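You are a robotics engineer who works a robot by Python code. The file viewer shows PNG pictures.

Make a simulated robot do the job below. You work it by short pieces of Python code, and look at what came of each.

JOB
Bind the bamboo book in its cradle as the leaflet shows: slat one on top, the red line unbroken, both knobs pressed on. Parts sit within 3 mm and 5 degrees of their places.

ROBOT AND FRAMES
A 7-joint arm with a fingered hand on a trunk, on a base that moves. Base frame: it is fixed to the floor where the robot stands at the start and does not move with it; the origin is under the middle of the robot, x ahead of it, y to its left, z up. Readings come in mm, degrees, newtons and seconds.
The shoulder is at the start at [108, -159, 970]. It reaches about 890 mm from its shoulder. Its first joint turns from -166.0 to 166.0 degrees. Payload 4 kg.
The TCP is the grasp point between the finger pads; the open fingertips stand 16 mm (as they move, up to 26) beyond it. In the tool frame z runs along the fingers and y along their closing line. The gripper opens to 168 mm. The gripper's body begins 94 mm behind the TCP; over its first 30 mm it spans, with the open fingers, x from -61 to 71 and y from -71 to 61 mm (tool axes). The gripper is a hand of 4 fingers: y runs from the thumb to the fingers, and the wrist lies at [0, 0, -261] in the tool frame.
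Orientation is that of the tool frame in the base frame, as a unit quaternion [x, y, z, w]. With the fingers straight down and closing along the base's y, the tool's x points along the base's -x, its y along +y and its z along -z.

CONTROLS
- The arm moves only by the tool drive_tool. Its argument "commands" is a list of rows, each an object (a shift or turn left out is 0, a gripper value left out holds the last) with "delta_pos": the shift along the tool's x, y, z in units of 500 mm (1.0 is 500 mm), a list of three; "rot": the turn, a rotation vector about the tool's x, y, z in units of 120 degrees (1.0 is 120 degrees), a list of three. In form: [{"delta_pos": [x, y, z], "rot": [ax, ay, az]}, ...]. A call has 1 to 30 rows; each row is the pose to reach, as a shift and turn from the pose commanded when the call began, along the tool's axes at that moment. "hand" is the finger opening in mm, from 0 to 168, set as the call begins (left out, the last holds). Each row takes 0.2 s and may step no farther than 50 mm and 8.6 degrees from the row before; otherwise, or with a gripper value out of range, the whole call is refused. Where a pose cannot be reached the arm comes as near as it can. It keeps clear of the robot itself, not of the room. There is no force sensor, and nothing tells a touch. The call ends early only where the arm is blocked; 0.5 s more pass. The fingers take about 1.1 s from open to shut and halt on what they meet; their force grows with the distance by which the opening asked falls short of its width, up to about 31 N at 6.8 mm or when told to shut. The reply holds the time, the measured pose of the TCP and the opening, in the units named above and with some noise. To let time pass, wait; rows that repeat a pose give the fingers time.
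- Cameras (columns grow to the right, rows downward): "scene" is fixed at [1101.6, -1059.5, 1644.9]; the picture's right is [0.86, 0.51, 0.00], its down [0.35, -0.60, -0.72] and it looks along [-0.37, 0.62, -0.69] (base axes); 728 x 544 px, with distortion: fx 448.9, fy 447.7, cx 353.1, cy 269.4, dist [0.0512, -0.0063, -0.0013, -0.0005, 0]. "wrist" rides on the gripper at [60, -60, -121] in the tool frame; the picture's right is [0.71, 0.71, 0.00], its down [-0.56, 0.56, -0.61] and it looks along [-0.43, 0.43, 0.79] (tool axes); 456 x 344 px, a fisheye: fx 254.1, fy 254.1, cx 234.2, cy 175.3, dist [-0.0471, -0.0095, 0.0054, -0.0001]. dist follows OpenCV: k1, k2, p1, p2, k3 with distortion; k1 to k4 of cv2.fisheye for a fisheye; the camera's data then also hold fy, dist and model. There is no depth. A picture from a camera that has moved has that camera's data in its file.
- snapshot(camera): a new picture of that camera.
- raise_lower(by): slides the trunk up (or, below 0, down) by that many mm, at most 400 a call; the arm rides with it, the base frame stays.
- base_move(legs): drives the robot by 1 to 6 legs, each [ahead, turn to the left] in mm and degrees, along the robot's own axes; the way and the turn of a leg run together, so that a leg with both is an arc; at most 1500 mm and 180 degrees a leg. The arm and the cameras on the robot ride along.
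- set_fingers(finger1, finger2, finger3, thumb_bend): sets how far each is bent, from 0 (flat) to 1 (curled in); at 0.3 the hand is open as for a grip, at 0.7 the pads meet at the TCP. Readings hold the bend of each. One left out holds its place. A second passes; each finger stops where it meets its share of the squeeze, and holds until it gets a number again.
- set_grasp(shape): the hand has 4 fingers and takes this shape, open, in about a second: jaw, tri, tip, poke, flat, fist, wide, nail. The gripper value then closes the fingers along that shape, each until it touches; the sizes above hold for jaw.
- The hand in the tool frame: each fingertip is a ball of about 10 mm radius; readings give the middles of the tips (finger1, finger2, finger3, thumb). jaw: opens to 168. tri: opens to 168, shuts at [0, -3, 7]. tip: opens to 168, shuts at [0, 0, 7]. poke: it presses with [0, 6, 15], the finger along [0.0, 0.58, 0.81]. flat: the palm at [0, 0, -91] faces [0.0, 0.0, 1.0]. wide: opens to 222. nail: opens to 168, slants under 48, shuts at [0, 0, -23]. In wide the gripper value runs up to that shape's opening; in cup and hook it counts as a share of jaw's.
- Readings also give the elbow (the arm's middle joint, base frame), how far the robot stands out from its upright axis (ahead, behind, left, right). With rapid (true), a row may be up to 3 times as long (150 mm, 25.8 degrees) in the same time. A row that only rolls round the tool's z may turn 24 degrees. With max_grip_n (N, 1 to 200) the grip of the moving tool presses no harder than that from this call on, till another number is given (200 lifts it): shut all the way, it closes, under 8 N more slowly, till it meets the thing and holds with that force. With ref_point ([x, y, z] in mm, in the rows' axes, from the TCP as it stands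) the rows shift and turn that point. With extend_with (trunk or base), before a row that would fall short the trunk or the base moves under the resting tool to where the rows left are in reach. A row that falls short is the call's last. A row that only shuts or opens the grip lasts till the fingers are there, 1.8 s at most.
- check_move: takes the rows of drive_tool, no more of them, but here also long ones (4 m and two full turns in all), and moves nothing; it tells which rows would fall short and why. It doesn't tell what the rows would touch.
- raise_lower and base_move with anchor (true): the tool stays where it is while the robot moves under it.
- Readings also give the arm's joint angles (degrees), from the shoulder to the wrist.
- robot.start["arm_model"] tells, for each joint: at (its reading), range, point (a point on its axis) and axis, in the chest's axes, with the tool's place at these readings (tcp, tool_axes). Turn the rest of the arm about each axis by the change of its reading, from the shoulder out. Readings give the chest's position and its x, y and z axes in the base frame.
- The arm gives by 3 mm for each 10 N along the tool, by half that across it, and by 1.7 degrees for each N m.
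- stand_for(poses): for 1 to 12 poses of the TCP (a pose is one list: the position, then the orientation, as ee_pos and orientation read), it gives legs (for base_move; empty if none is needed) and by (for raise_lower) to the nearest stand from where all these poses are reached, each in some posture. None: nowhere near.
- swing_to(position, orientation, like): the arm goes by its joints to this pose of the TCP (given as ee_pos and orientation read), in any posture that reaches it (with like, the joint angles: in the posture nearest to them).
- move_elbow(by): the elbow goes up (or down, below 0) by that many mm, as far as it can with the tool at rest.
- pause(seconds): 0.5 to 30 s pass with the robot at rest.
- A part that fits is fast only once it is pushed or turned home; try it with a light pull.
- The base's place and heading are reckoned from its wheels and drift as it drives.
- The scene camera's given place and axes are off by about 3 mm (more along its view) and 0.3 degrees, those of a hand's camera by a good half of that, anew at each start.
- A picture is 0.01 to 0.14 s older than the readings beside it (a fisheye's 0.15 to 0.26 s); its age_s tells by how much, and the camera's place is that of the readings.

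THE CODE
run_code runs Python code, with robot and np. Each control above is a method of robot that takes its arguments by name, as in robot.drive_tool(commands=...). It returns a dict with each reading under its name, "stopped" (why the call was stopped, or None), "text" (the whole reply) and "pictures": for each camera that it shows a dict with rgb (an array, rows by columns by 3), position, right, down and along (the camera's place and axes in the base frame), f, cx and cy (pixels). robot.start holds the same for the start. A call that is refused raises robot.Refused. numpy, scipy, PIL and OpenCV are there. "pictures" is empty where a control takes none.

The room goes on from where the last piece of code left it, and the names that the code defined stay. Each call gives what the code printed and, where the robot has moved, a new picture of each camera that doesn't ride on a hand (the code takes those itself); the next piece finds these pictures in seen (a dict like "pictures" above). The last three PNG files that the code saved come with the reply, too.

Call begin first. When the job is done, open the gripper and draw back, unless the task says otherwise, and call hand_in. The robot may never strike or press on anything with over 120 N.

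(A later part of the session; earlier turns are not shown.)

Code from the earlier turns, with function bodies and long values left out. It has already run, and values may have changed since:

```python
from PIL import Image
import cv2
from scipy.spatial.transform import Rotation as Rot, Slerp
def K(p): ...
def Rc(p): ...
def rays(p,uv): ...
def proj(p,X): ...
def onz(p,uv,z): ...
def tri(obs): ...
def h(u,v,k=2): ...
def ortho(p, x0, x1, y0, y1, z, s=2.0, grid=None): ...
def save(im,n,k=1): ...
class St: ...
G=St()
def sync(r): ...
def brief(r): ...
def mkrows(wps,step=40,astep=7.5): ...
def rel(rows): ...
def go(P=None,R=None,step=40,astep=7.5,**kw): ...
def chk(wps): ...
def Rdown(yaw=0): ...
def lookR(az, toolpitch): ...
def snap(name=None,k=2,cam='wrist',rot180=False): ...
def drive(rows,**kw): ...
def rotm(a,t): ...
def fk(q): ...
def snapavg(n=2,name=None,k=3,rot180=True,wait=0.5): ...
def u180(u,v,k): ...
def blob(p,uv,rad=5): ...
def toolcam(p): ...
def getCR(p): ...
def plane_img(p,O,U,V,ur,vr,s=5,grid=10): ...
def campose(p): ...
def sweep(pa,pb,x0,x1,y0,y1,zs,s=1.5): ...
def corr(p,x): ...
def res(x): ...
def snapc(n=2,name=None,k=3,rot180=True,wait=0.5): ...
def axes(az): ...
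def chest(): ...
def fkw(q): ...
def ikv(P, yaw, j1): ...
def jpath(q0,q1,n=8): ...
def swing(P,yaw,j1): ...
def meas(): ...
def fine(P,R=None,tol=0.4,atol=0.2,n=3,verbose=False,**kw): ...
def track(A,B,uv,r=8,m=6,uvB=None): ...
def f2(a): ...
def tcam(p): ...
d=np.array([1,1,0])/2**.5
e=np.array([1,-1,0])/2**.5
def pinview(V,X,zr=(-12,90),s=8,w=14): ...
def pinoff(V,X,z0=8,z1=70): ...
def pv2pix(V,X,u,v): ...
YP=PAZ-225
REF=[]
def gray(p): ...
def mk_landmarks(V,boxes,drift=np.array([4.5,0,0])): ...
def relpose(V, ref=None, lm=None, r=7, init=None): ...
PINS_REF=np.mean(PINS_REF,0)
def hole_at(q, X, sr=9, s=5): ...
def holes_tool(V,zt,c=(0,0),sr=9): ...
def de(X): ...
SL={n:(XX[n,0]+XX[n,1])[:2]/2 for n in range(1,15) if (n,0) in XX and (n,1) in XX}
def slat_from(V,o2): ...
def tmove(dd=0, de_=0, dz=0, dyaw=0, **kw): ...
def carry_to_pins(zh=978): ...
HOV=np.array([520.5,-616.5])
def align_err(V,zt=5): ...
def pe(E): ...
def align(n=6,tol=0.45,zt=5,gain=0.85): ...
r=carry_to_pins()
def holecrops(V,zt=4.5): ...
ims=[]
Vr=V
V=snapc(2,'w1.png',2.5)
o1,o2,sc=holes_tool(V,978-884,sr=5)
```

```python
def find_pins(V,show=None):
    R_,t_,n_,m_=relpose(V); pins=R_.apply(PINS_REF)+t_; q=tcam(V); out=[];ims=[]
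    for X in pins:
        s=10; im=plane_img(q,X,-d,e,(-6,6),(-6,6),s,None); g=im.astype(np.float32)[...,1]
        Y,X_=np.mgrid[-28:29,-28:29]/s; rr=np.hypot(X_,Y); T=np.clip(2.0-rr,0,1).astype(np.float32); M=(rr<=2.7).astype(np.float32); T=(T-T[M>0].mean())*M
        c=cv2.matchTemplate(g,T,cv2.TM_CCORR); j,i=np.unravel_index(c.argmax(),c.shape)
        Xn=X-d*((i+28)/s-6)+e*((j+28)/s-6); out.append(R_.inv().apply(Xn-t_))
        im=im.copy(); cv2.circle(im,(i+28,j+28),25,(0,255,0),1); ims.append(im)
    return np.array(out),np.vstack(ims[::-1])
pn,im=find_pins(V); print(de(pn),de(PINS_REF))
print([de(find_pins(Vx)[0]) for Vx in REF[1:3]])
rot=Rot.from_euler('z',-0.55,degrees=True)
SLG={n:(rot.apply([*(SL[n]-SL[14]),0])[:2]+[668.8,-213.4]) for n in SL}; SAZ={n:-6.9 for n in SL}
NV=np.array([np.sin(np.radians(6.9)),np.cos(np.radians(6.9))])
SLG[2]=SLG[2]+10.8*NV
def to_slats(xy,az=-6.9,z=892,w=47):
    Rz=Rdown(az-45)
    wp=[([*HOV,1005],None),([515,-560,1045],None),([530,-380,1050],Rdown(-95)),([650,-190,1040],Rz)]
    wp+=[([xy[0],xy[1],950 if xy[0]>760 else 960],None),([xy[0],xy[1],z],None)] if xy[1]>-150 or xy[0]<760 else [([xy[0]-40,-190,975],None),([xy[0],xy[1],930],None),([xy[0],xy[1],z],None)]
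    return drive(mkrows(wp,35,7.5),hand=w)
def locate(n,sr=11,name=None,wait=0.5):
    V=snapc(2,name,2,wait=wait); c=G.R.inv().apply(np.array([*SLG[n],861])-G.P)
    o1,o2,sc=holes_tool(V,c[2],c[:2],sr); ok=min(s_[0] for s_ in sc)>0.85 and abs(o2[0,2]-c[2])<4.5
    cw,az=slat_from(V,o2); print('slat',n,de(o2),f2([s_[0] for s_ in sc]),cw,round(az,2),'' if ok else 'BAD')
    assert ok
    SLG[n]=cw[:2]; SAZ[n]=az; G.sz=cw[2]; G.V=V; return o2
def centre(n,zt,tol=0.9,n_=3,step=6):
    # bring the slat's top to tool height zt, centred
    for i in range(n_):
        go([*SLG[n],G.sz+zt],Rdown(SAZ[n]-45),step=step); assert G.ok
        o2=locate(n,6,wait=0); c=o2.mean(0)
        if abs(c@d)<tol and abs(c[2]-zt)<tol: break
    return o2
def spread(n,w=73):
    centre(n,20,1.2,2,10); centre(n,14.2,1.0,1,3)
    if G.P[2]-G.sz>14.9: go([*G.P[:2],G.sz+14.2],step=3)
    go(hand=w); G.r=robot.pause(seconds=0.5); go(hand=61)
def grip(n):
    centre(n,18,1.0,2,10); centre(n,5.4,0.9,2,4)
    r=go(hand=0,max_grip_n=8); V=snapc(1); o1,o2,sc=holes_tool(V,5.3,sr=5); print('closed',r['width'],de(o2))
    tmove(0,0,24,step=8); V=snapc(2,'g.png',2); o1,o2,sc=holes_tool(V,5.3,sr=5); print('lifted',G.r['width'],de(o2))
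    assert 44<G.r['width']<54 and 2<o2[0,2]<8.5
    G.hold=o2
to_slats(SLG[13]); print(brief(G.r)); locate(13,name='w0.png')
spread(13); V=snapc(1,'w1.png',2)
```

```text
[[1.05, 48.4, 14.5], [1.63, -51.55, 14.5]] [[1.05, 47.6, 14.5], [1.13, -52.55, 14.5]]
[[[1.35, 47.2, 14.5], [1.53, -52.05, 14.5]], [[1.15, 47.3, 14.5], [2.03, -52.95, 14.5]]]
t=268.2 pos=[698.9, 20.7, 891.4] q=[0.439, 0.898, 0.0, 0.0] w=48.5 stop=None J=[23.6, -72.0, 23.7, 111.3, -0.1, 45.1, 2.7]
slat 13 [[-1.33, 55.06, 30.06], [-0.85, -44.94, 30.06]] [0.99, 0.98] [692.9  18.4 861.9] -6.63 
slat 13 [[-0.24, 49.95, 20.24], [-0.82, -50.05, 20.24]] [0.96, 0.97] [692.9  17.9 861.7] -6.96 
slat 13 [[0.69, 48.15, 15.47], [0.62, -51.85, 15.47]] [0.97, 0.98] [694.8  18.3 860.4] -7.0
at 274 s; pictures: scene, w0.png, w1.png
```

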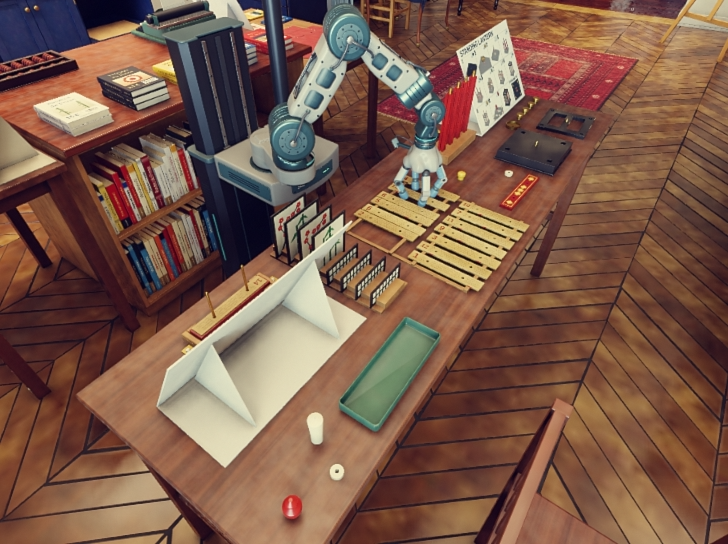

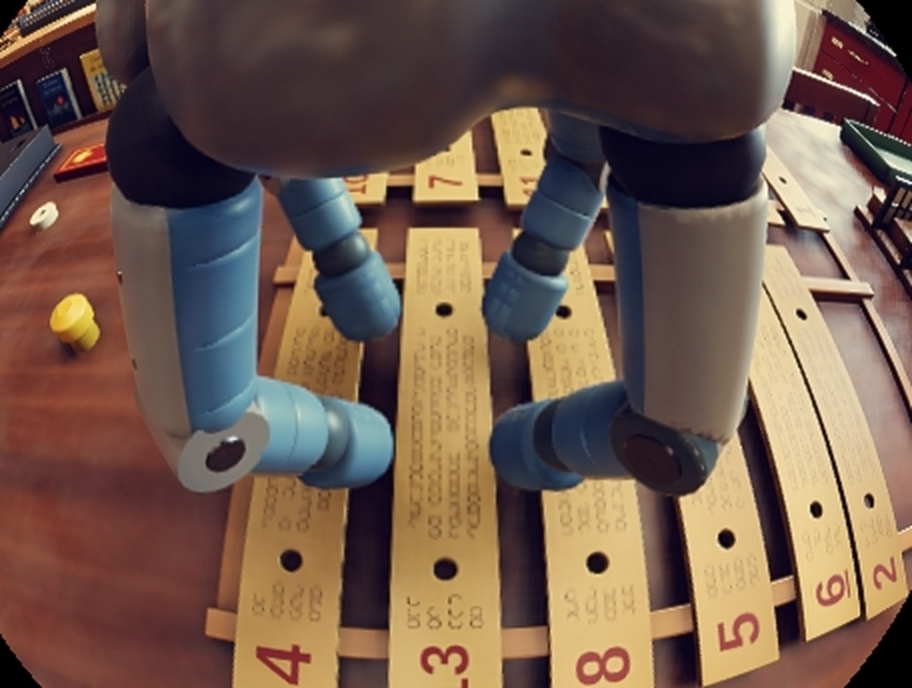

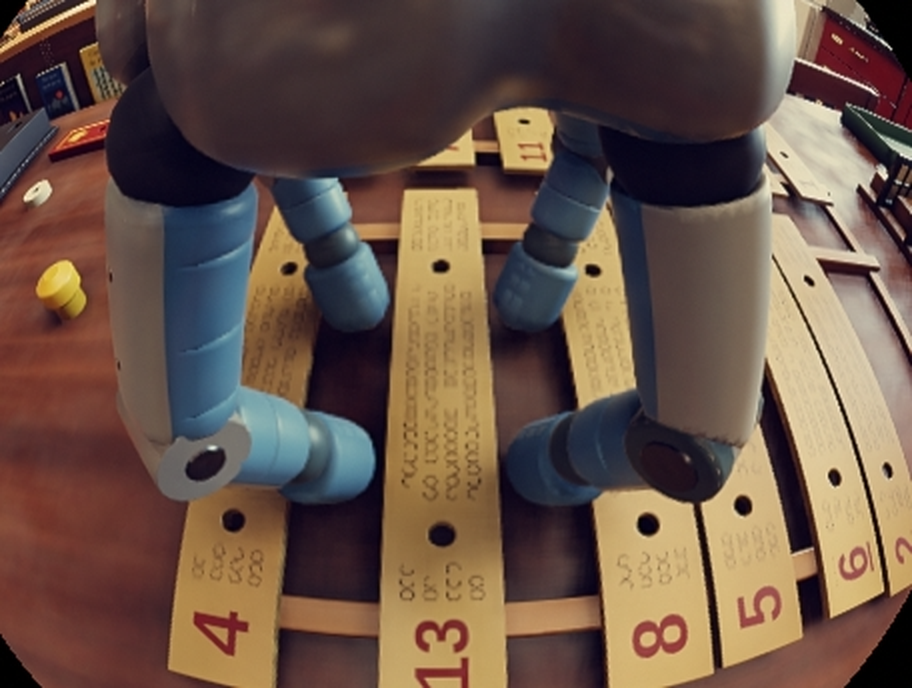

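```python
def thread(k,zt=4.6):
    # k slats already on the stack
    G.r=robot.pause(seconds=0.5)
    E,V=align(3,0.7,zt); assert E is not None
    tmove(0,0,-(E['gap']-7.5),step=3); E,V=align(5,0.6,zt); assert E is not None and E['each']<1.1
    V0=V; g0=E['gap']; z0=G.P[2]; ims=[holecrops(V)]
    feats=[u180(548,265,2.5),u180(548,800,2.5)]
    for tgt in (1.5,-4,-10):
        go([*G.P[:2],z0-g0+tgt],step=2.5); V=snapc(1,wait=0); ims.append(holecrops(V))
        R_,t_,n_,m_=relpose(V); gap=(R_.apply(PINS_REF)+t_)[:,2].mean()-E['hz']; sh=[track(V0,V,f,10) for f in feats]
        print(' gap',f2(gap),'aim',tgt,'slip',f2(sh))
        if gap-tgt>2.3 or np.abs(sh).max()>1.6:
            save(np.hstack(ims),'o.png'); save(V['rgb'][::-1,::-1].copy(),'w1.png',2); raise Exception('not through')
    zr=z0-g0+E['hz']-82.5+4*k+18.8   # tips just over the stack
    zr=min(zr,G.P[2]); go([*G.P[:2],zr],step=5); V=snapc(1,wait=0); ims.append(holecrops(V)); print(' low',f2(zr),f2([track(V0,V,f,10) for f in feats]))
    go(hand=62); V=snapc(1); ims.append(holecrops(V,15.5))
    go([*G.P[:2],978],step=20); V=snapc(2,'w1.png',2); G.Vend=V
    pn,im=find_pins(V); print(' pins',de(pn))
    im=cv2.resize(im,(216,432)); save(np.hstack(ims+[im]),'o.png'); return pn
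grip(13); carry_to_pins(); pn=thread(1)
```

```text
slat 13 [[-0.54, 51.18, 16.29], [0.24, -48.82, 16.29]] [0.98, 0.98] [693.6  18.3 862.1] -6.55 
slat 13 [[-0.65, 51.01, 17.02], [0.05, -48.99, 17.02]] [0.98, 0.98] [692.6  18.2 863.1] -6.15 
slat 13 [[0.52, 48.51, 7.3], [-0.3, -51.49, 7.3]] [0.99, 0.98] [694.1  18.1 861.2] -6.62 
slat 13 [[0.28, 48.54, 6.77], [-0.19, -51.45, 6.77]] [0.99, 0.98] [695.5  18.  859.8] -6.89 
closed 45.1 [[0.39, 49.01, 4.96], [-0.05, -50.99, 4.96]]
lifted 48.0 [[0.52, 48.98, 4.93], [-0.18, -51.02, 4.93]]
{'dd': 0.68, 'de': 0.77, 'ang': -0.61, 'gap': 11.15, 'hz': 3.94, 'n': 78.0, 'm': 0.06, 'sc': 0.77, 'each': 1.4}
BAD VIEW
Traceback (most recent call last):
  File "code65", line 21, in <module>
    grip(13); carry_to_pins(); pn=thread(1)
                                  ~~~~~~^^^
  File "code65", line 5, in thread
    E,V=align(3,0.7,zt); assert E is not None
                                ^^^^^^^^^^^^^
AssertionError
at 287 s; pictures: scene, g.png
```

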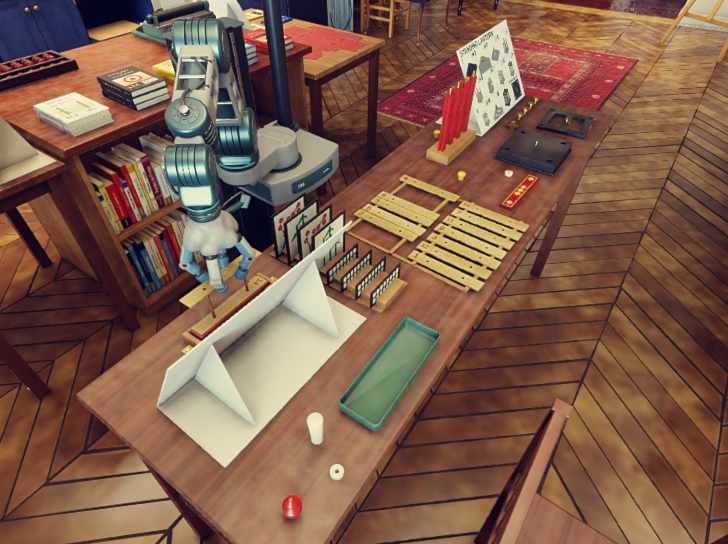

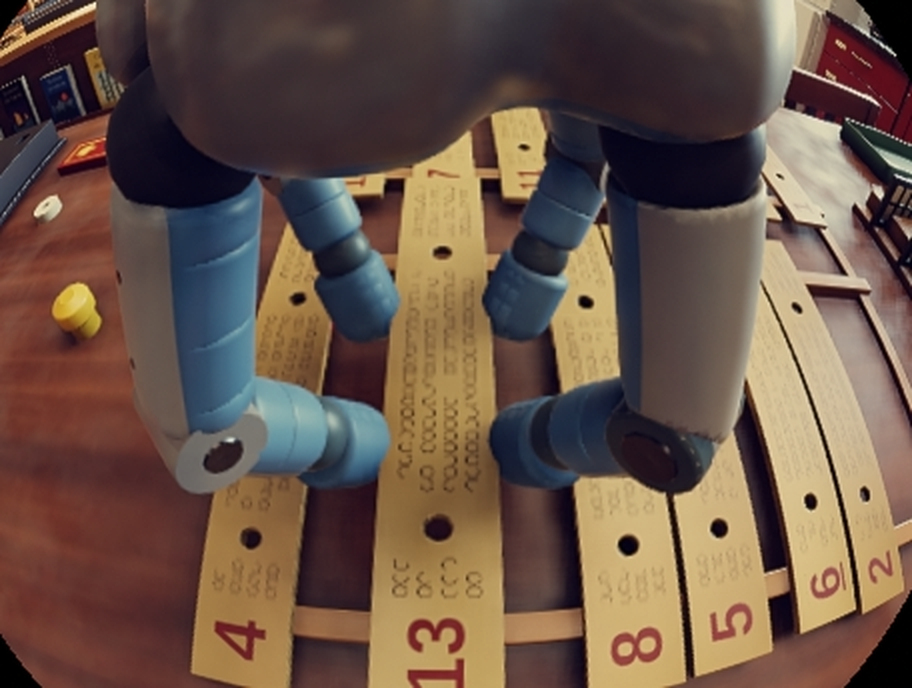

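```python
def set_hold(V,o2):
    G.hold=o2; G.Vh=V
def cur_holes(V):
    qa,qb=tcam(G.Vh),tcam(V); o=G.hold; ax=(o[0]-o[1])/100; out=[]; ccs=[]
    for X in o:
        A=plane_img(qa,X,d,e,(-11,11),(-38,38),2,None).astype(np.float32)[...,1]; B=plane_img(qb,X,d,e,(-14,14),(-41,41),2,None).astype(np.float32)[...,1]
        f=lambda I:cv2.GaussianBlur(I,(0,0),1)/cv2.GaussianBlur(I,(0,0),7)-1
        def fill(I,cy,cx):
            Y,X_=np.mgrid[:I.shape[0],:I.shape[1]]; m=(np.hypot(X_-cx,Y-cy)<13); I=I.copy(); I[m]=np.median(I[(np.hypot(X_-cx,Y-cy)<20)&~m]); return I
        a=f(fill(A,76,22)); b=f(fill(B,82,28)); a=np.clip(a,-.15,.15); b=np.clip(b,-.15,.15)
        c=cv2.matchTemplate(b,a,cv2.TM_CCOEFF_NORMED); j,i=np.unravel_index(c.argmax(),c.shape); ccs.append(c.max())
        sub=lambda v,k: k+(0.5*(v[k-1]-v[k+1])/(v[k-1]-2*v[k]+v[k+1]) if 0<k<len(v)-1 else 0)
        out.append(X+d*(sub(c[j],i)-6)/2+e*(sub(c[:,i],j)-6)/2)
    out=np.array(out); oo=qb['position']; k=100/np.linalg.norm(out[0]-out[1]); return oo+(out-oo)*k,min(ccs)
def align_err(V,zt=5):
    o2,cc=cur_holes(V); R_,t_,n_,m_=relpose(V); pins=R_.apply(PINS_REF)+t_
    dv=pins-o2; a=lambda X: np.arctan2((X[0]-X[1])@d,(X[0]-X[1])@e)
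    return dict(dd=(dv@d).mean(),de=(dv@e).mean(),ang=np.degrees(a(pins)-a(o2)),gap=pins[:,2].mean()-o2[:,2].mean(),hz=o2[0,2],n=n_,m=m_,sc=cc,each=np.hypot(dv@d,dv@e).max(),pins=pins,holes=o2)
def align(n=6,tol=0.45,zt=5,gain=0.85):
    for i in range(n):
        V=snapc(2,wait=0); E=align_err(V,zt); pe(E)
        if E['sc']<0.5 or E['n']<25 or E['each']>6: print('BAD VIEW'); return None,V
        if E['each']<tol: return E,V
        if i<n-1: tmove(gain*E['dd'],gain*E['de'],0,-gain*E['ang'])
    return E,V
Vh=dict(V); Vh['rgb']=np.array(Image.open('g.png').resize((456,344),Image.LANCZOS))[::-1,::-1].copy()
o1,o2,sc=holes_tool(Vh,5.3,sr=5); print(de(o2),de(G.hold)); set_hold(Vh,o2)
V=snapc(2,'w1.png',2); E=align_err(V); pe(E); print(de(E['holes']),de(holes_tool(V,4.6,sr=5)[1]))
save(holecrops(V),'o.png')
```

```text
[[0.52, 48.97, 4.93], [-0.18, -51.03, 4.93]] [[0.52, 48.98, 4.93], [-0.18, -51.02, 4.93]]
{'dd': 1.1, 'de': 0.61, 'ang': -0.68, 'gap': 10.68, 'hz': 4.45, 'n': 78.0, 'm': 0.06, 'sc': 0.93, 'each': 1.78}
[[0.53, 48.99, 4.45], [-0.17, -51.01, 4.45]] [[0.92, 48.85, 4.07], [0.38, -51.15, 4.07]]
at 288 s; pictures: scene, w1.png, o.png
```

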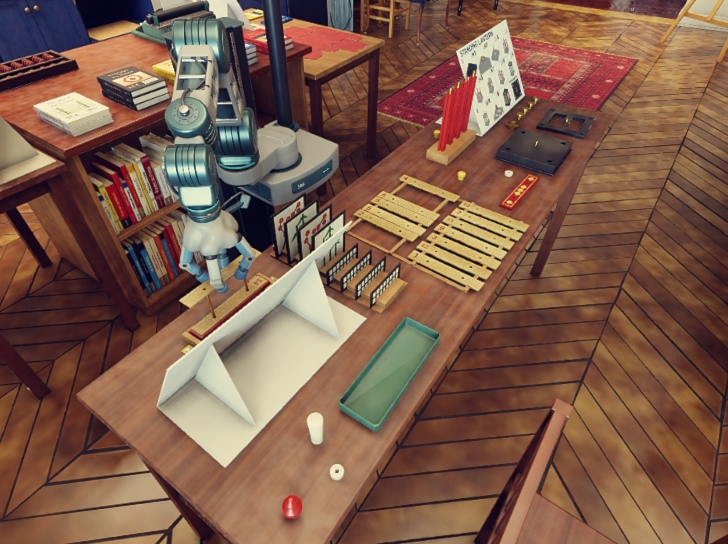

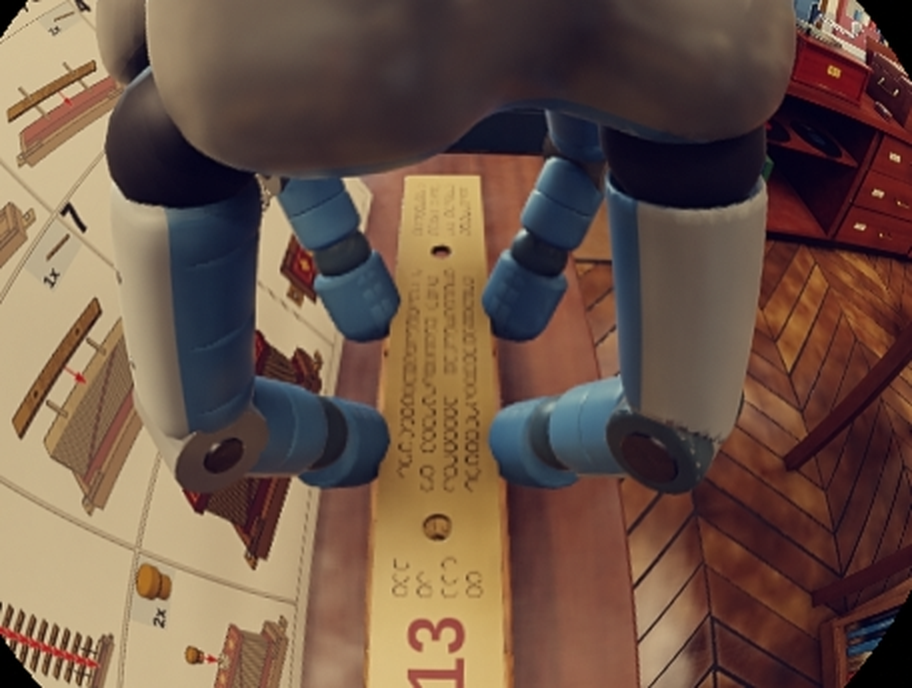

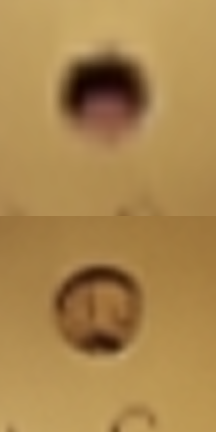

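```python
PINS0=PINS_REF.copy(); PINS_REF=PINS_REF+0.4*e
def thread(k,zt=4.6):
    global PINS_REF
    G.r=robot.pause(seconds=0.5)
    E,V=align(3,0.7,zt); assert E is not None
    tmove(0,0,-(E['gap']-7.5),step=3); E,V=align(5,0.6,zt); assert E is not None and E['each']<1.1
    V0=V; g0=E['gap']; z0=G.P[2]; hz=E['hz']; ims=[holecrops(V,hz)]
    feats=[u180(548,265,2.5),u180(548,800,2.5)]
    for tgt in (1.5,-4,-10):
        go([*G.P[:2],z0-g0+tgt],step=2.5); V=snapc(1,wait=0); ims.append(holecrops(V,hz))
        R_,t_,n_,m_=relpose(V); gap=(R_.apply(PINS_REF)+t_)[:,2].mean()-hz; sh=[track(V0,V,f,10) for f in feats]
        print(' gap',f2(gap),'aim',tgt,'slip',f2(sh))
        if gap-tgt>2.3 or np.abs(sh).max()>1.6:
            save(np.hstack(ims),'o.png'); save(V['rgb'][::-1,::-1].copy(),'w1.png',2); raise Exception('not through')
    zr=z0-g0-hz-82.5+4*k+19.3   # tips just over the stack
    zr=min(zr,G.P[2]); go([*G.P[:2],zr],step=5); V=snapc(1,wait=0); ims.append(holecrops(V,hz)); print(' low',f2(zr),f2([track(V0,V,f,10) for f in feats]))
    go(hand=62); V=snapc(1); ims.append(holecrops(V,15.3))
    go([*G.P[:2],978],step=20); V=snapc(2,'w1.png',2); G.Vend=V
    pn,im=find_pins(V); print(' pins',de(pn))
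    im=cv2.resize(im,(216,432)); save(np.hstack(ims+[im]),'o.png'); return pn
pn=thread(1)
```

```text
{'dd': 1.09, 'de': 1.02, 'ang': -0.68, 'gap': 10.69, 'hz': 4.44, 'n': 78.0, 'm': 0.06, 'sc': 0.93, 'each': 1.92}
{'dd': 0.38, 'de': 0.54, 'ang': -0.16, 'gap': 10.41, 'hz': 4.47, 'n': 78.0, 'm': 0.06, 'sc': 0.93, 'each': 0.69}
{'dd': 0.07, 'de': 0.63, 'ang': -0.13, 'gap': 8.79, 'hz': 4.25, 'n': 78.0, 'm': 0.05, 'sc': 0.92, 'each': 0.71}
{'dd': 0.1, 'de': 0.65, 'ang': -0.13, 'gap': 8.58, 'hz': 4.25, 'n': 78.0, 'm': 0.06, 'sc': 0.92, 'each': 0.72}
{'dd': -0.24, 'de': -0.63, 'ang': 0.38, 'gap': 8.47, 'hz': 4.25, 'n': 77.0, 'm': 0.06, 'sc': 0.92, 'each': 0.9}
{'dd': -0.16, 'de': -0.52, 'ang': -0.14, 'gap': 8.32, 'hz': 4.24, 'n': 78.0, 'm': 0.06, 'sc': 0.92, 'each': 0.59}
 gap 1.63 aim 1.5 slip [[0.01, -0.11], [-0.05, 0.18]]
 gap -3.39 aim -4 slip [[-0.02, 0.08], [-0.0, 0.06]]
 gap -9.47 aim -10 slip [[0.06, 0.85], [-0.05, 0.12]]
 low 903.33 [[-16.42, -21.86], [-0.15, 0.14]]
 pins [[-2.04, 46.59, 14.49], [2.13, -52.14, 14.5]]
at 301 s; pictures: scene, w1.png, o.png
```

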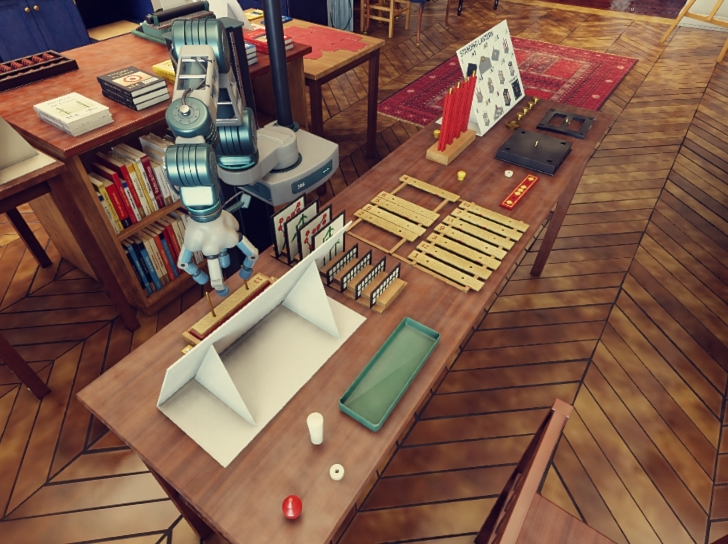

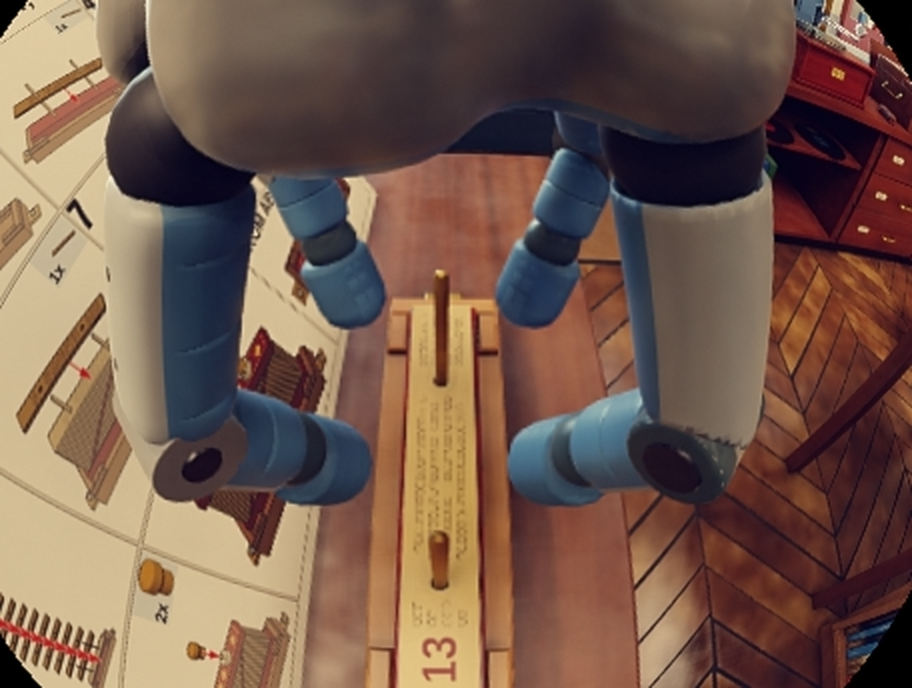

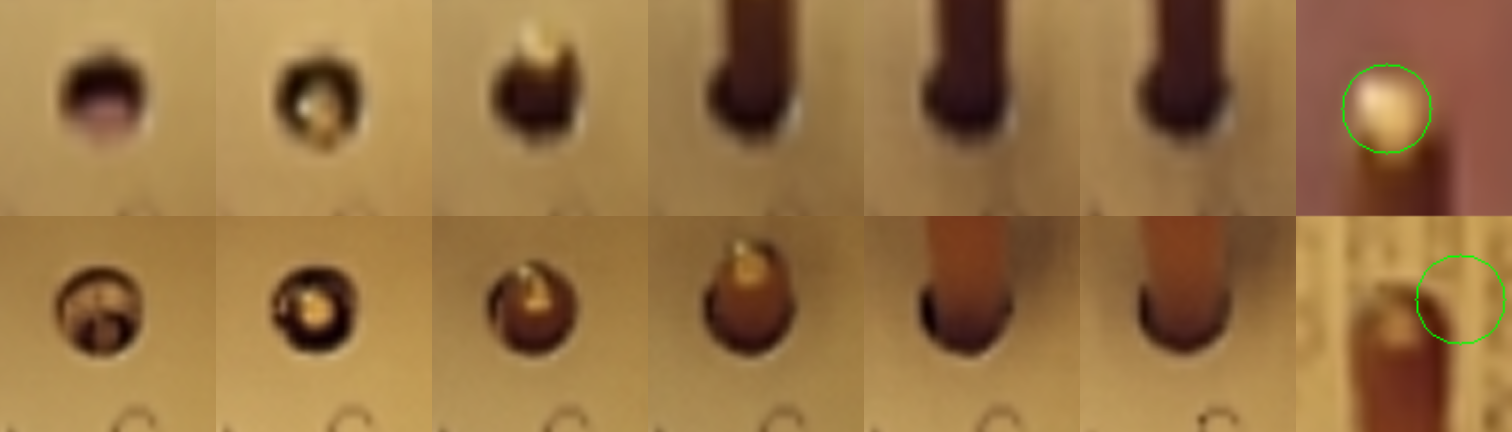

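```python
def grip(n):
    centre(n,18,1.0,2,10); centre(n,6.5,0.9,2,4)
    r=go(hand=0,max_grip_n=8); V=snapc(1); o1,o2,sc=holes_tool(V,5.3,sr=5); print('closed',r['width'],de(o2))
    tmove(0,0,24,step=8); V=snapc(3,'g.png',2); o1,o2,sc=holes_tool(V,5.3,sr=5); print('lifted',G.r['width'],de(o2),sc)
    assert 44<G.r['width']<54 and 2<o2[0,2]<8.5
    set_hold(V,o2)
def find_pins(V,show=None):
    R_,t_,n_,m_=relpose(V); pins=R_.apply(PINS_REF)+t_; q=tcam(V); ims=[]
    for X in pins:
        im=plane_img(q,X,-d,e,(-6,6),(-6,6),10,None).copy(); cv2.circle(im,(60,60),27,(0,255,0),1); ims.append(im)
    return pins,np.vstack(ims[::-1])
SLG[4]=SLG[4]+10.5*NV; SLG[8]=SLG[8]-10*NV
to_slats(SLG[12]); print(brief(G.r)); locate(12,name='w0.png')
spread(12); SLG[1]=SLG[1]-10*NV; SLG[3]=SLG[3]+10*NV
grip(12)
```

```text
t=306.8 pos=[890.6, -194.3, 893.5] q=[0.437, 0.899, -0.002, -0.001] w=47.1 stop=None J=[27.7, -39.6, 44.9, 74.7, 0.3, 60.5, -34.3]
slat 12 [[1.52, 51.18, 30.72], [2.66, -48.82, 30.72]] [0.99, 0.98] [ 891.6 -194.2  861.3] -6.24 
slat 12 [[0.63, 50.49, 24.26], [1.16, -49.51, 24.26]] [0.97, 0.97] [ 891.2 -193.2  857. ] -5.94 
slat 12 [[0.04, 49.8, 17.79], [0.14, -50.2, 17.79]] [0.97, 0.98] [ 891.4 -193.2  859.2] -5.88 
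slat 12 [[0.57, 50.47, 13.3], [-0.19, -49.53, 13.3]] [0.95, 0.98] [ 891.  -192.9  860.1] -6.31 
slat 12 [[0.41, 50.27, 13.9], [-0.3, -49.73, 13.9]] [0.96, 0.98] [ 890.7 -192.8  864.2] -6.72 
slat 12 [[-0.5, 50.15, 18.06], [-0.29, -49.85, 18.06]] [0.95, 0.97] [ 890.5 -193.2  864.2] -6.6 
slat 12 [[-0.32, 49.8, 11.88], [0.74, -50.2, 11.88]] [0.97, 0.98] [ 890.7 -193.   858.8] -5.99 
slat 12 [[-0.02, 50.28, 5.42], [0.15, -49.72, 5.42]] [0.97, 0.97] [ 890.5 -192.9  859.9] -5.89 
closed 47.3 [[0.76, 50.12, 5.56], [0.15, -49.88, 5.56]]
lifted 48.4 [[0.78, 50.36, 4.8], [0.17, -49.64, 4.8]] [(0.97, np.float32(7.2)), (0.97, np.float32(6.8))]
at 317 s; pictures: scene, w0.png, g.png
```

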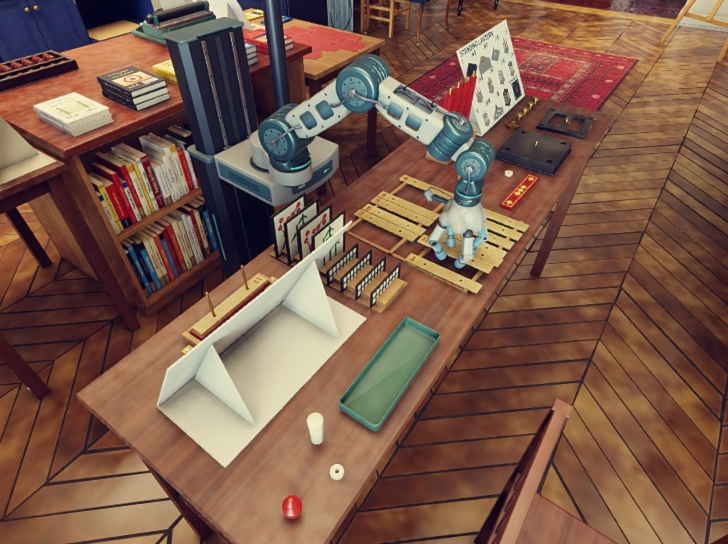

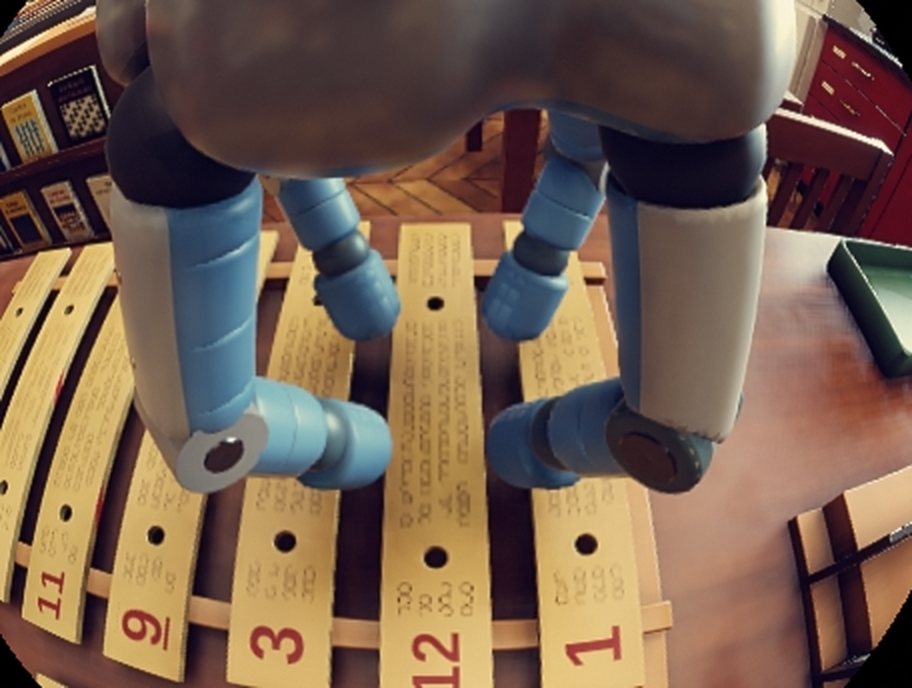

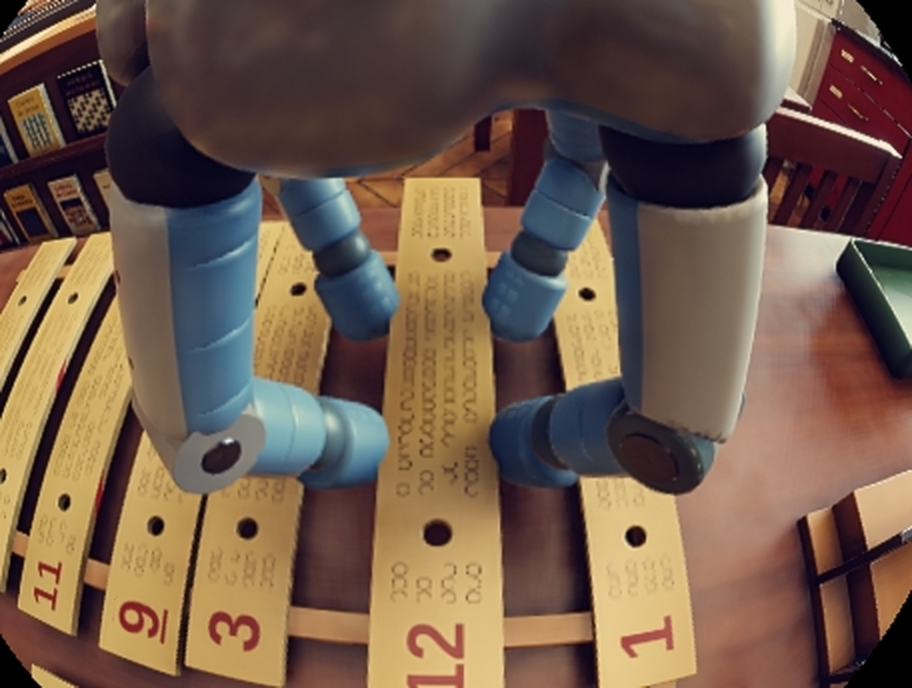

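```python
r=carry_to_pins(); print(brief(r)); assert G.ok
pn=thread(2)
```

```text
t=324.5 pos=[521.2, -615.0, 978.2] q=[0.939, 0.343, 0.002, 0.001] w=48.4 stop=None J=[76.4, -28.9, 18.8, 99.0, -0.4, 62.1, -5.0]
{'dd': 0.2, 'de': -0.77, 'ang': -0.65, 'gap': 10.66, 'hz': 4.62, 'n': 78.0, 'm': 0.06, 'sc': 0.93, 'each': 1.14}
{'dd': 0.33, 'de': -0.72, 'ang': -0.16, 'gap': 10.53, 'hz': 4.63, 'n': 78.0, 'm': 0.06, 'sc': 0.92, 'each': 0.92}
{'dd': -0.27, 'de': 0.42, 'ang': -0.11, 'gap': 10.39, 'hz': 4.4, 'n': 78.0, 'm': 0.07, 'sc': 0.91, 'each': 0.62}
{'dd': -0.54, 'de': 0.94, 'ang': -0.13, 'gap': 7.99, 'hz': 4.61, 'n': 78.0, 'm': 0.07, 'sc': 0.91, 'each': 1.21}
{'dd': 0.1, 'de': 0.06, 'ang': 0.38, 'gap': 8.22, 'hz': 4.31, 'n': 77.0, 'm': 0.06, 'sc': 0.91, 'each': 0.45}
 gap 1.06 aim 1.5 slip [[0.02, -0.72], [0.24, 0.11]]
 gap -4.19 aim -4 slip [[-0.02, -0.28], [0.01, -0.02]]
 gap -9.86 aim -10 slip [[0.06, 0.55], [0.01, 0.02]]
 low 907.38 [[-6.9, 22.77], [-0.26, 0.02]]
 pins [[2.58, 49.76, 16.13], [1.39, -50.38, 16.11]]
at 337 s; pictures: scene, w1.png, o.png
```

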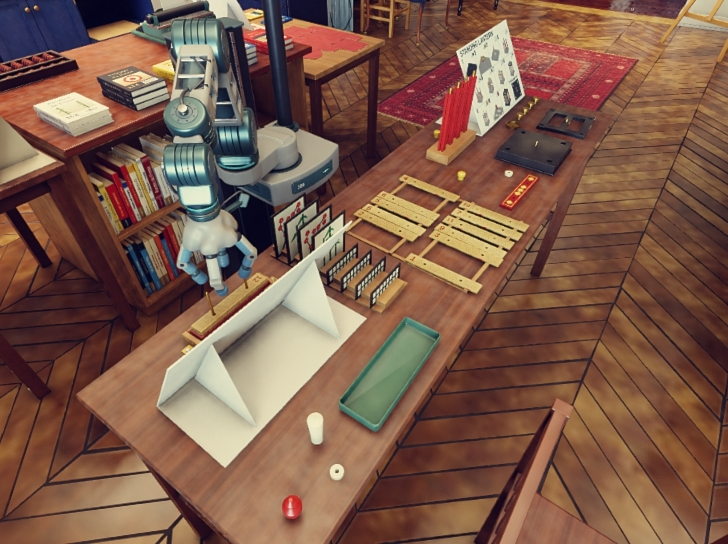

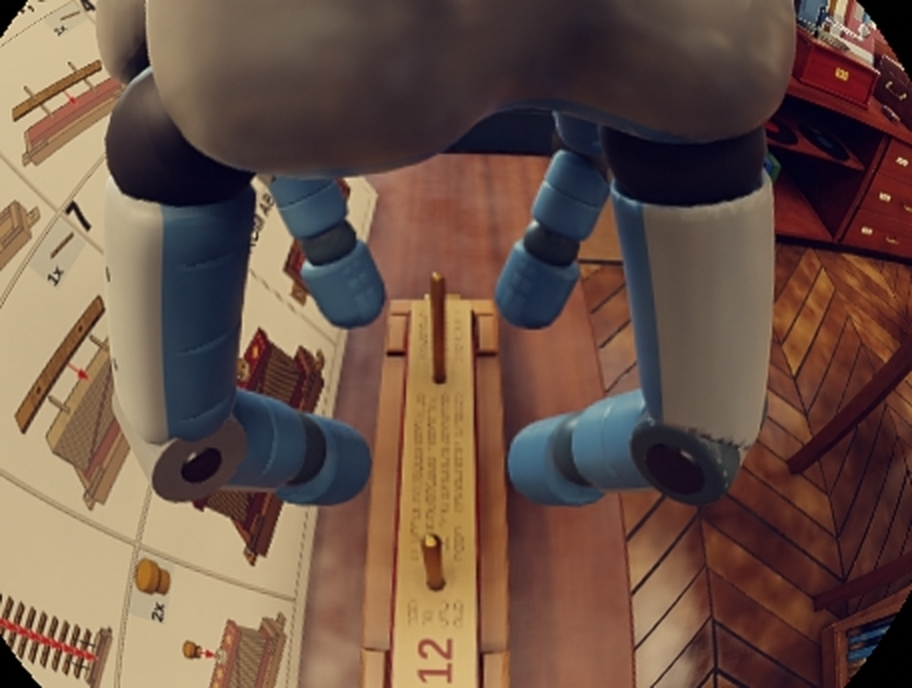

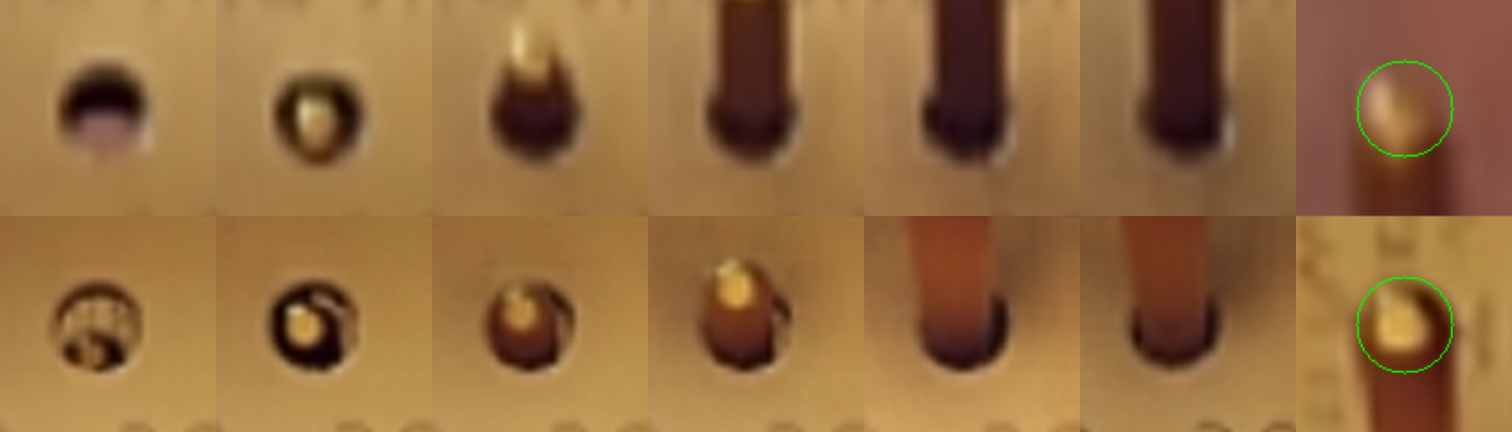

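```python
def centre(n,zt,tol=0.9,n_=3,step=6):
    for i in range(n_):
        go([*SLG[n],G.sz+zt],Rdown(SAZ[n]-45),step=step); assert G.ok
        o2=locate(n,6,wait=0.5); c=o2.mean(0)
        if abs(c@d)<tol and abs(c[2]-zt)<tol: break
    return o2
def locate(n,sr=11,name=None,wait=0.5):
    V=snapc(2,name,2,wait=wait); c=G.R.inv().apply(np.array([*SLG[n],861])-G.P)
    o1,o2,sc=holes_tool(V,c[2],c[:2],sr); ok=min(s_[0] for s_ in sc)>0.85 and abs(o2[0,2]-c[2])<6
    cw,az=slat_from(V,o2); print('slat',n,de(o2.mean(0)),f2([s_[0] for s_ in sc]),cw,round(az,2),'' if ok else 'BAD')
    assert ok
    SLG[n]=cw[:2]; SAZ[n]=az; G.sz=cw[2]; G.V=V; return o2
to_slats(SLG[11]); print(brief(G.r)); assert G.ok; locate(11,name='w0.png')
spread(11); SLG[9]=SLG[9]-10*NV; SLG[7]=SLG[7]+10*NV; SLG[3]=SLG[3]-6*NV
grip(11)
```

```text
t=342.6 pos=[908.1, -57.6, 892.1] q=[0.439, 0.898, -0.001, -0.001] w=47.5 stop=None J=[13.6, -37.1, 48.9, 67.6, -0.2, 63.6, -22.0]
slat 11 [[3.23, 3.14, 29.78]] [0.98, 0.97] [906.1 -52.6 862.2] -6.73 
slat 11 [[-0.78, 0.56, 20.51]] [0.97, 0.98] [905.5 -53.3 861.7] -6.56 
slat 11 [[-0.32, 0.12, 15.11]] [0.96, 0.98] [905.3 -53.6 860.8] -6.86 
slat 11 [[0.32, -0.52, 17.0]] [0.98, 0.98] [905.9 -53.3 861.8] -6.6 
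slat 11 [[1.04, 0.22, 18.33]] [0.98, 0.98] [905.8 -52.3 861.5] -6.8 
slat 11 [[-0.28, 0.46, 6.47]] [0.98, 0.98] [905.3 -52.5 861.5] -6.61 
closed 48.0 [[0.35, 50.12, 5.97], [0.3, -49.88, 5.97]]
lifted 48.4 [[0.41, 50.1, 5.84], [0.28, -49.9, 5.84]] [(0.95, np.float32(7.3)), (0.97, np.float32(6.5))]
at 356 s; pictures: scene, w0.png, g.png
```

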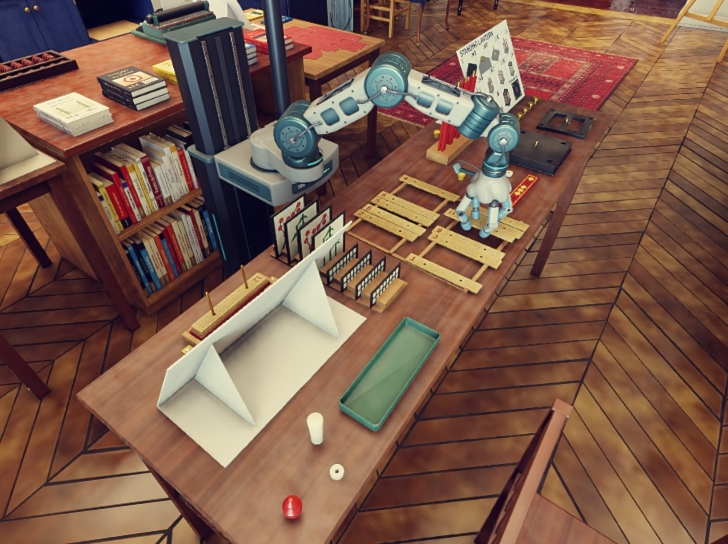

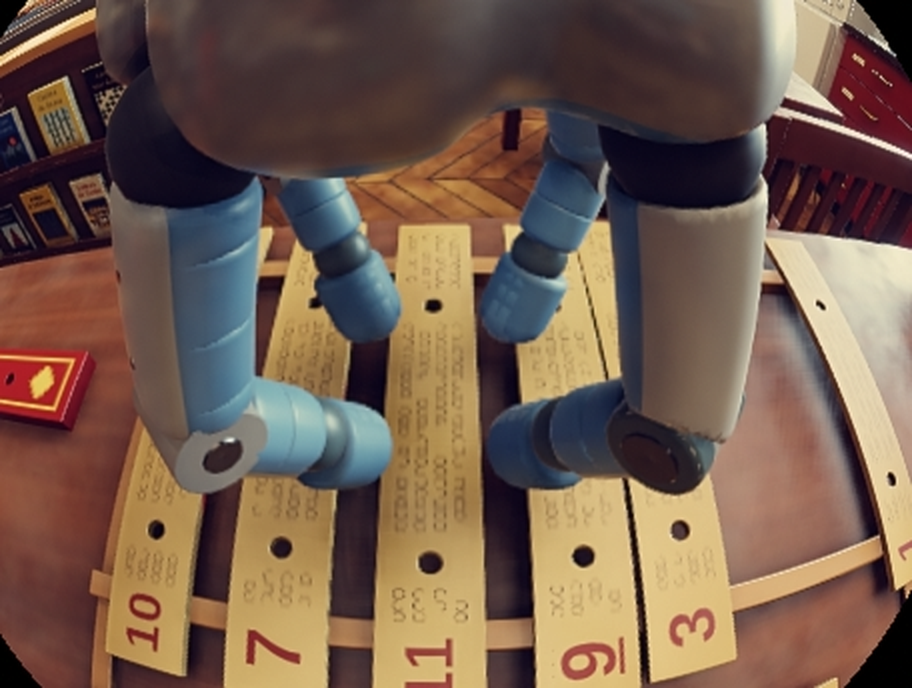

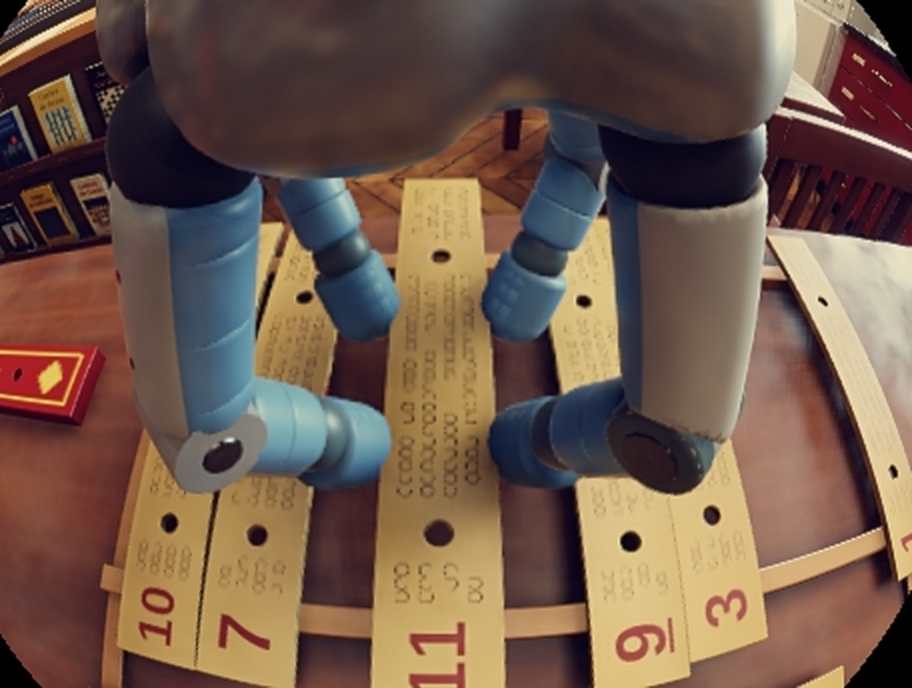

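```python
r=carry_to_pins(); print(brief(r)); assert G.ok
pn=thread(3)
```

```text
t=363.4 pos=[520.3, -616.6, 978.4] q=[0.939, 0.344, 0.001, 0.0] w=48.3 stop=None J=[75.9, -28.4, 18.9, 98.8, -0.1, 62.3, -5.3]
{'dd': 0.42, 'de': 0.4, 'ang': -0.33, 'gap': 9.9, 'hz': 5.56, 'n': 78.0, 'm': 0.06, 'sc': 0.91, 'each': 0.78}
{'dd': 0.41, 'de': 0.3, 'ang': -0.23, 'gap': 9.91, 'hz': 5.57, 'n': 78.0, 'm': 0.05, 'sc': 0.91, 'each': 0.65}
{'dd': 0.28, 'de': 0.28, 'ang': 0.16, 'gap': 9.23, 'hz': 5.55, 'n': 78.0, 'm': 0.05, 'sc': 0.91, 'each': 0.55}
 gap -0.15 aim 1.5 slip [[0.02, -0.0], [-0.05, -0.0]]
 gap -5.74 aim -4 slip [[0.04, -0.01], [-0.04, 0.01]]
 gap -11.44 aim -10 slip [[0.05, 0.77], [0.01, -0.0]]
 low 909.61 [[-6.51, 30.32], [0.23, 0.43]]
 pins [[1.91, 50.52, 15.13], [1.53, -49.63, 15.26]]
at 374 s; pictures: scene, w1.png, o.png
```

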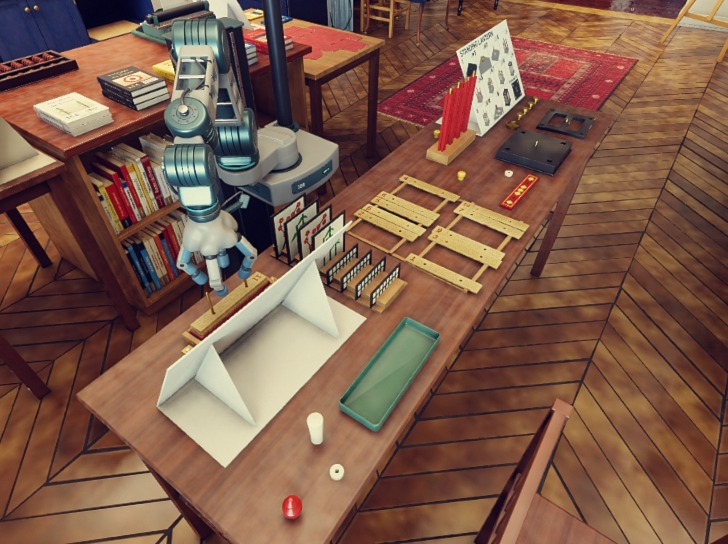

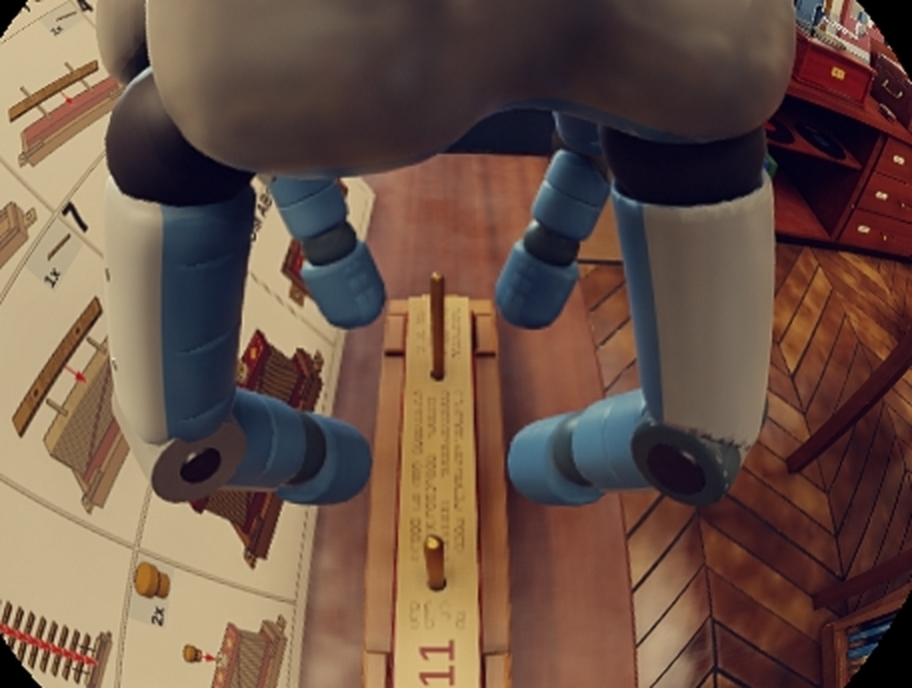

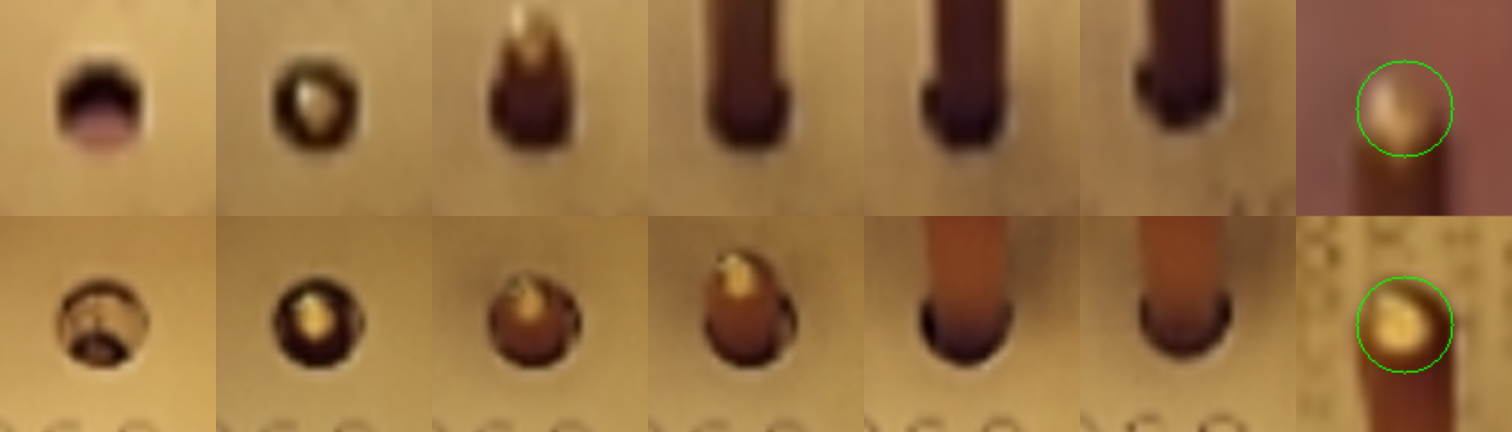

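```python
def drag(n,dist):
    # slide slat n sideways (dist>0: to +y) with the tips resting on its top
    go(hand=47); centre(n,25,1.2,2,10); z25=G.V; sz=G.sz
    go([*SLG[n],G.P[2]],hand=12); G.r=robot.pause(seconds=0.6)
    go([*SLG[n],sz+15.6],step=3); V=snapc(1); print(' press',f2(V['tcp'][0]-G.P))
    nv=np.array([-np.sin(np.radians(SAZ[n])),np.cos(np.radians(SAZ[n]))])
    go([*(SLG[n]+dist*nv),sz+15.6],step=4); assert G.ok
    SLG[n]=SLG[n]+dist*nv
    go([*SLG[n],sz+31],step=8); go(hand=47); locate(n,name='w0.png')
to_slats(SLG[7]); print(brief(G.r)); assert G.ok; locate(7)
drag(7,-20)
```

```text
t=380.2 pos=[919.7, -1.2, 891.6] q=[0.436, 0.9, -0.002, -0.001] w=48.3 stop=None J=[6.6, -34.1, 53.9, 59.0, 0.3, 67.3, -18.7]
slat 7 [[5.43, 6.93, 29.3]] [0.98, 0.98] [912.8   5.7 862.7] -7.94 
slat 7 [[1.04, -0.59, 25.63]] [0.97, 0.98] [913.6   6.6 862.1] -7.9 
 press [0.31, -1.23, 4.11]
slat 7 [[6.54, 3.74, 13.72]] [0.54, 0.52] [908.   -6.2 879.4] -18.83 BAD
Traceback (most recent call last):
  File "code72", line 12, in <module>
    drag(7,-20)
    ~~~~^^^^^^^
  File "code72", line 10, in drag
    go([*SLG[n],sz+31],step=8); go(hand=47); locate(n,name='w0.png')
                                             ~~~~~~^^^^^^^^^^^^^^^^^
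  File "code70", line 12, in locate
    assert ok
           ^^
AssertionError
at 389 s; pictures: scene, w0.png
```

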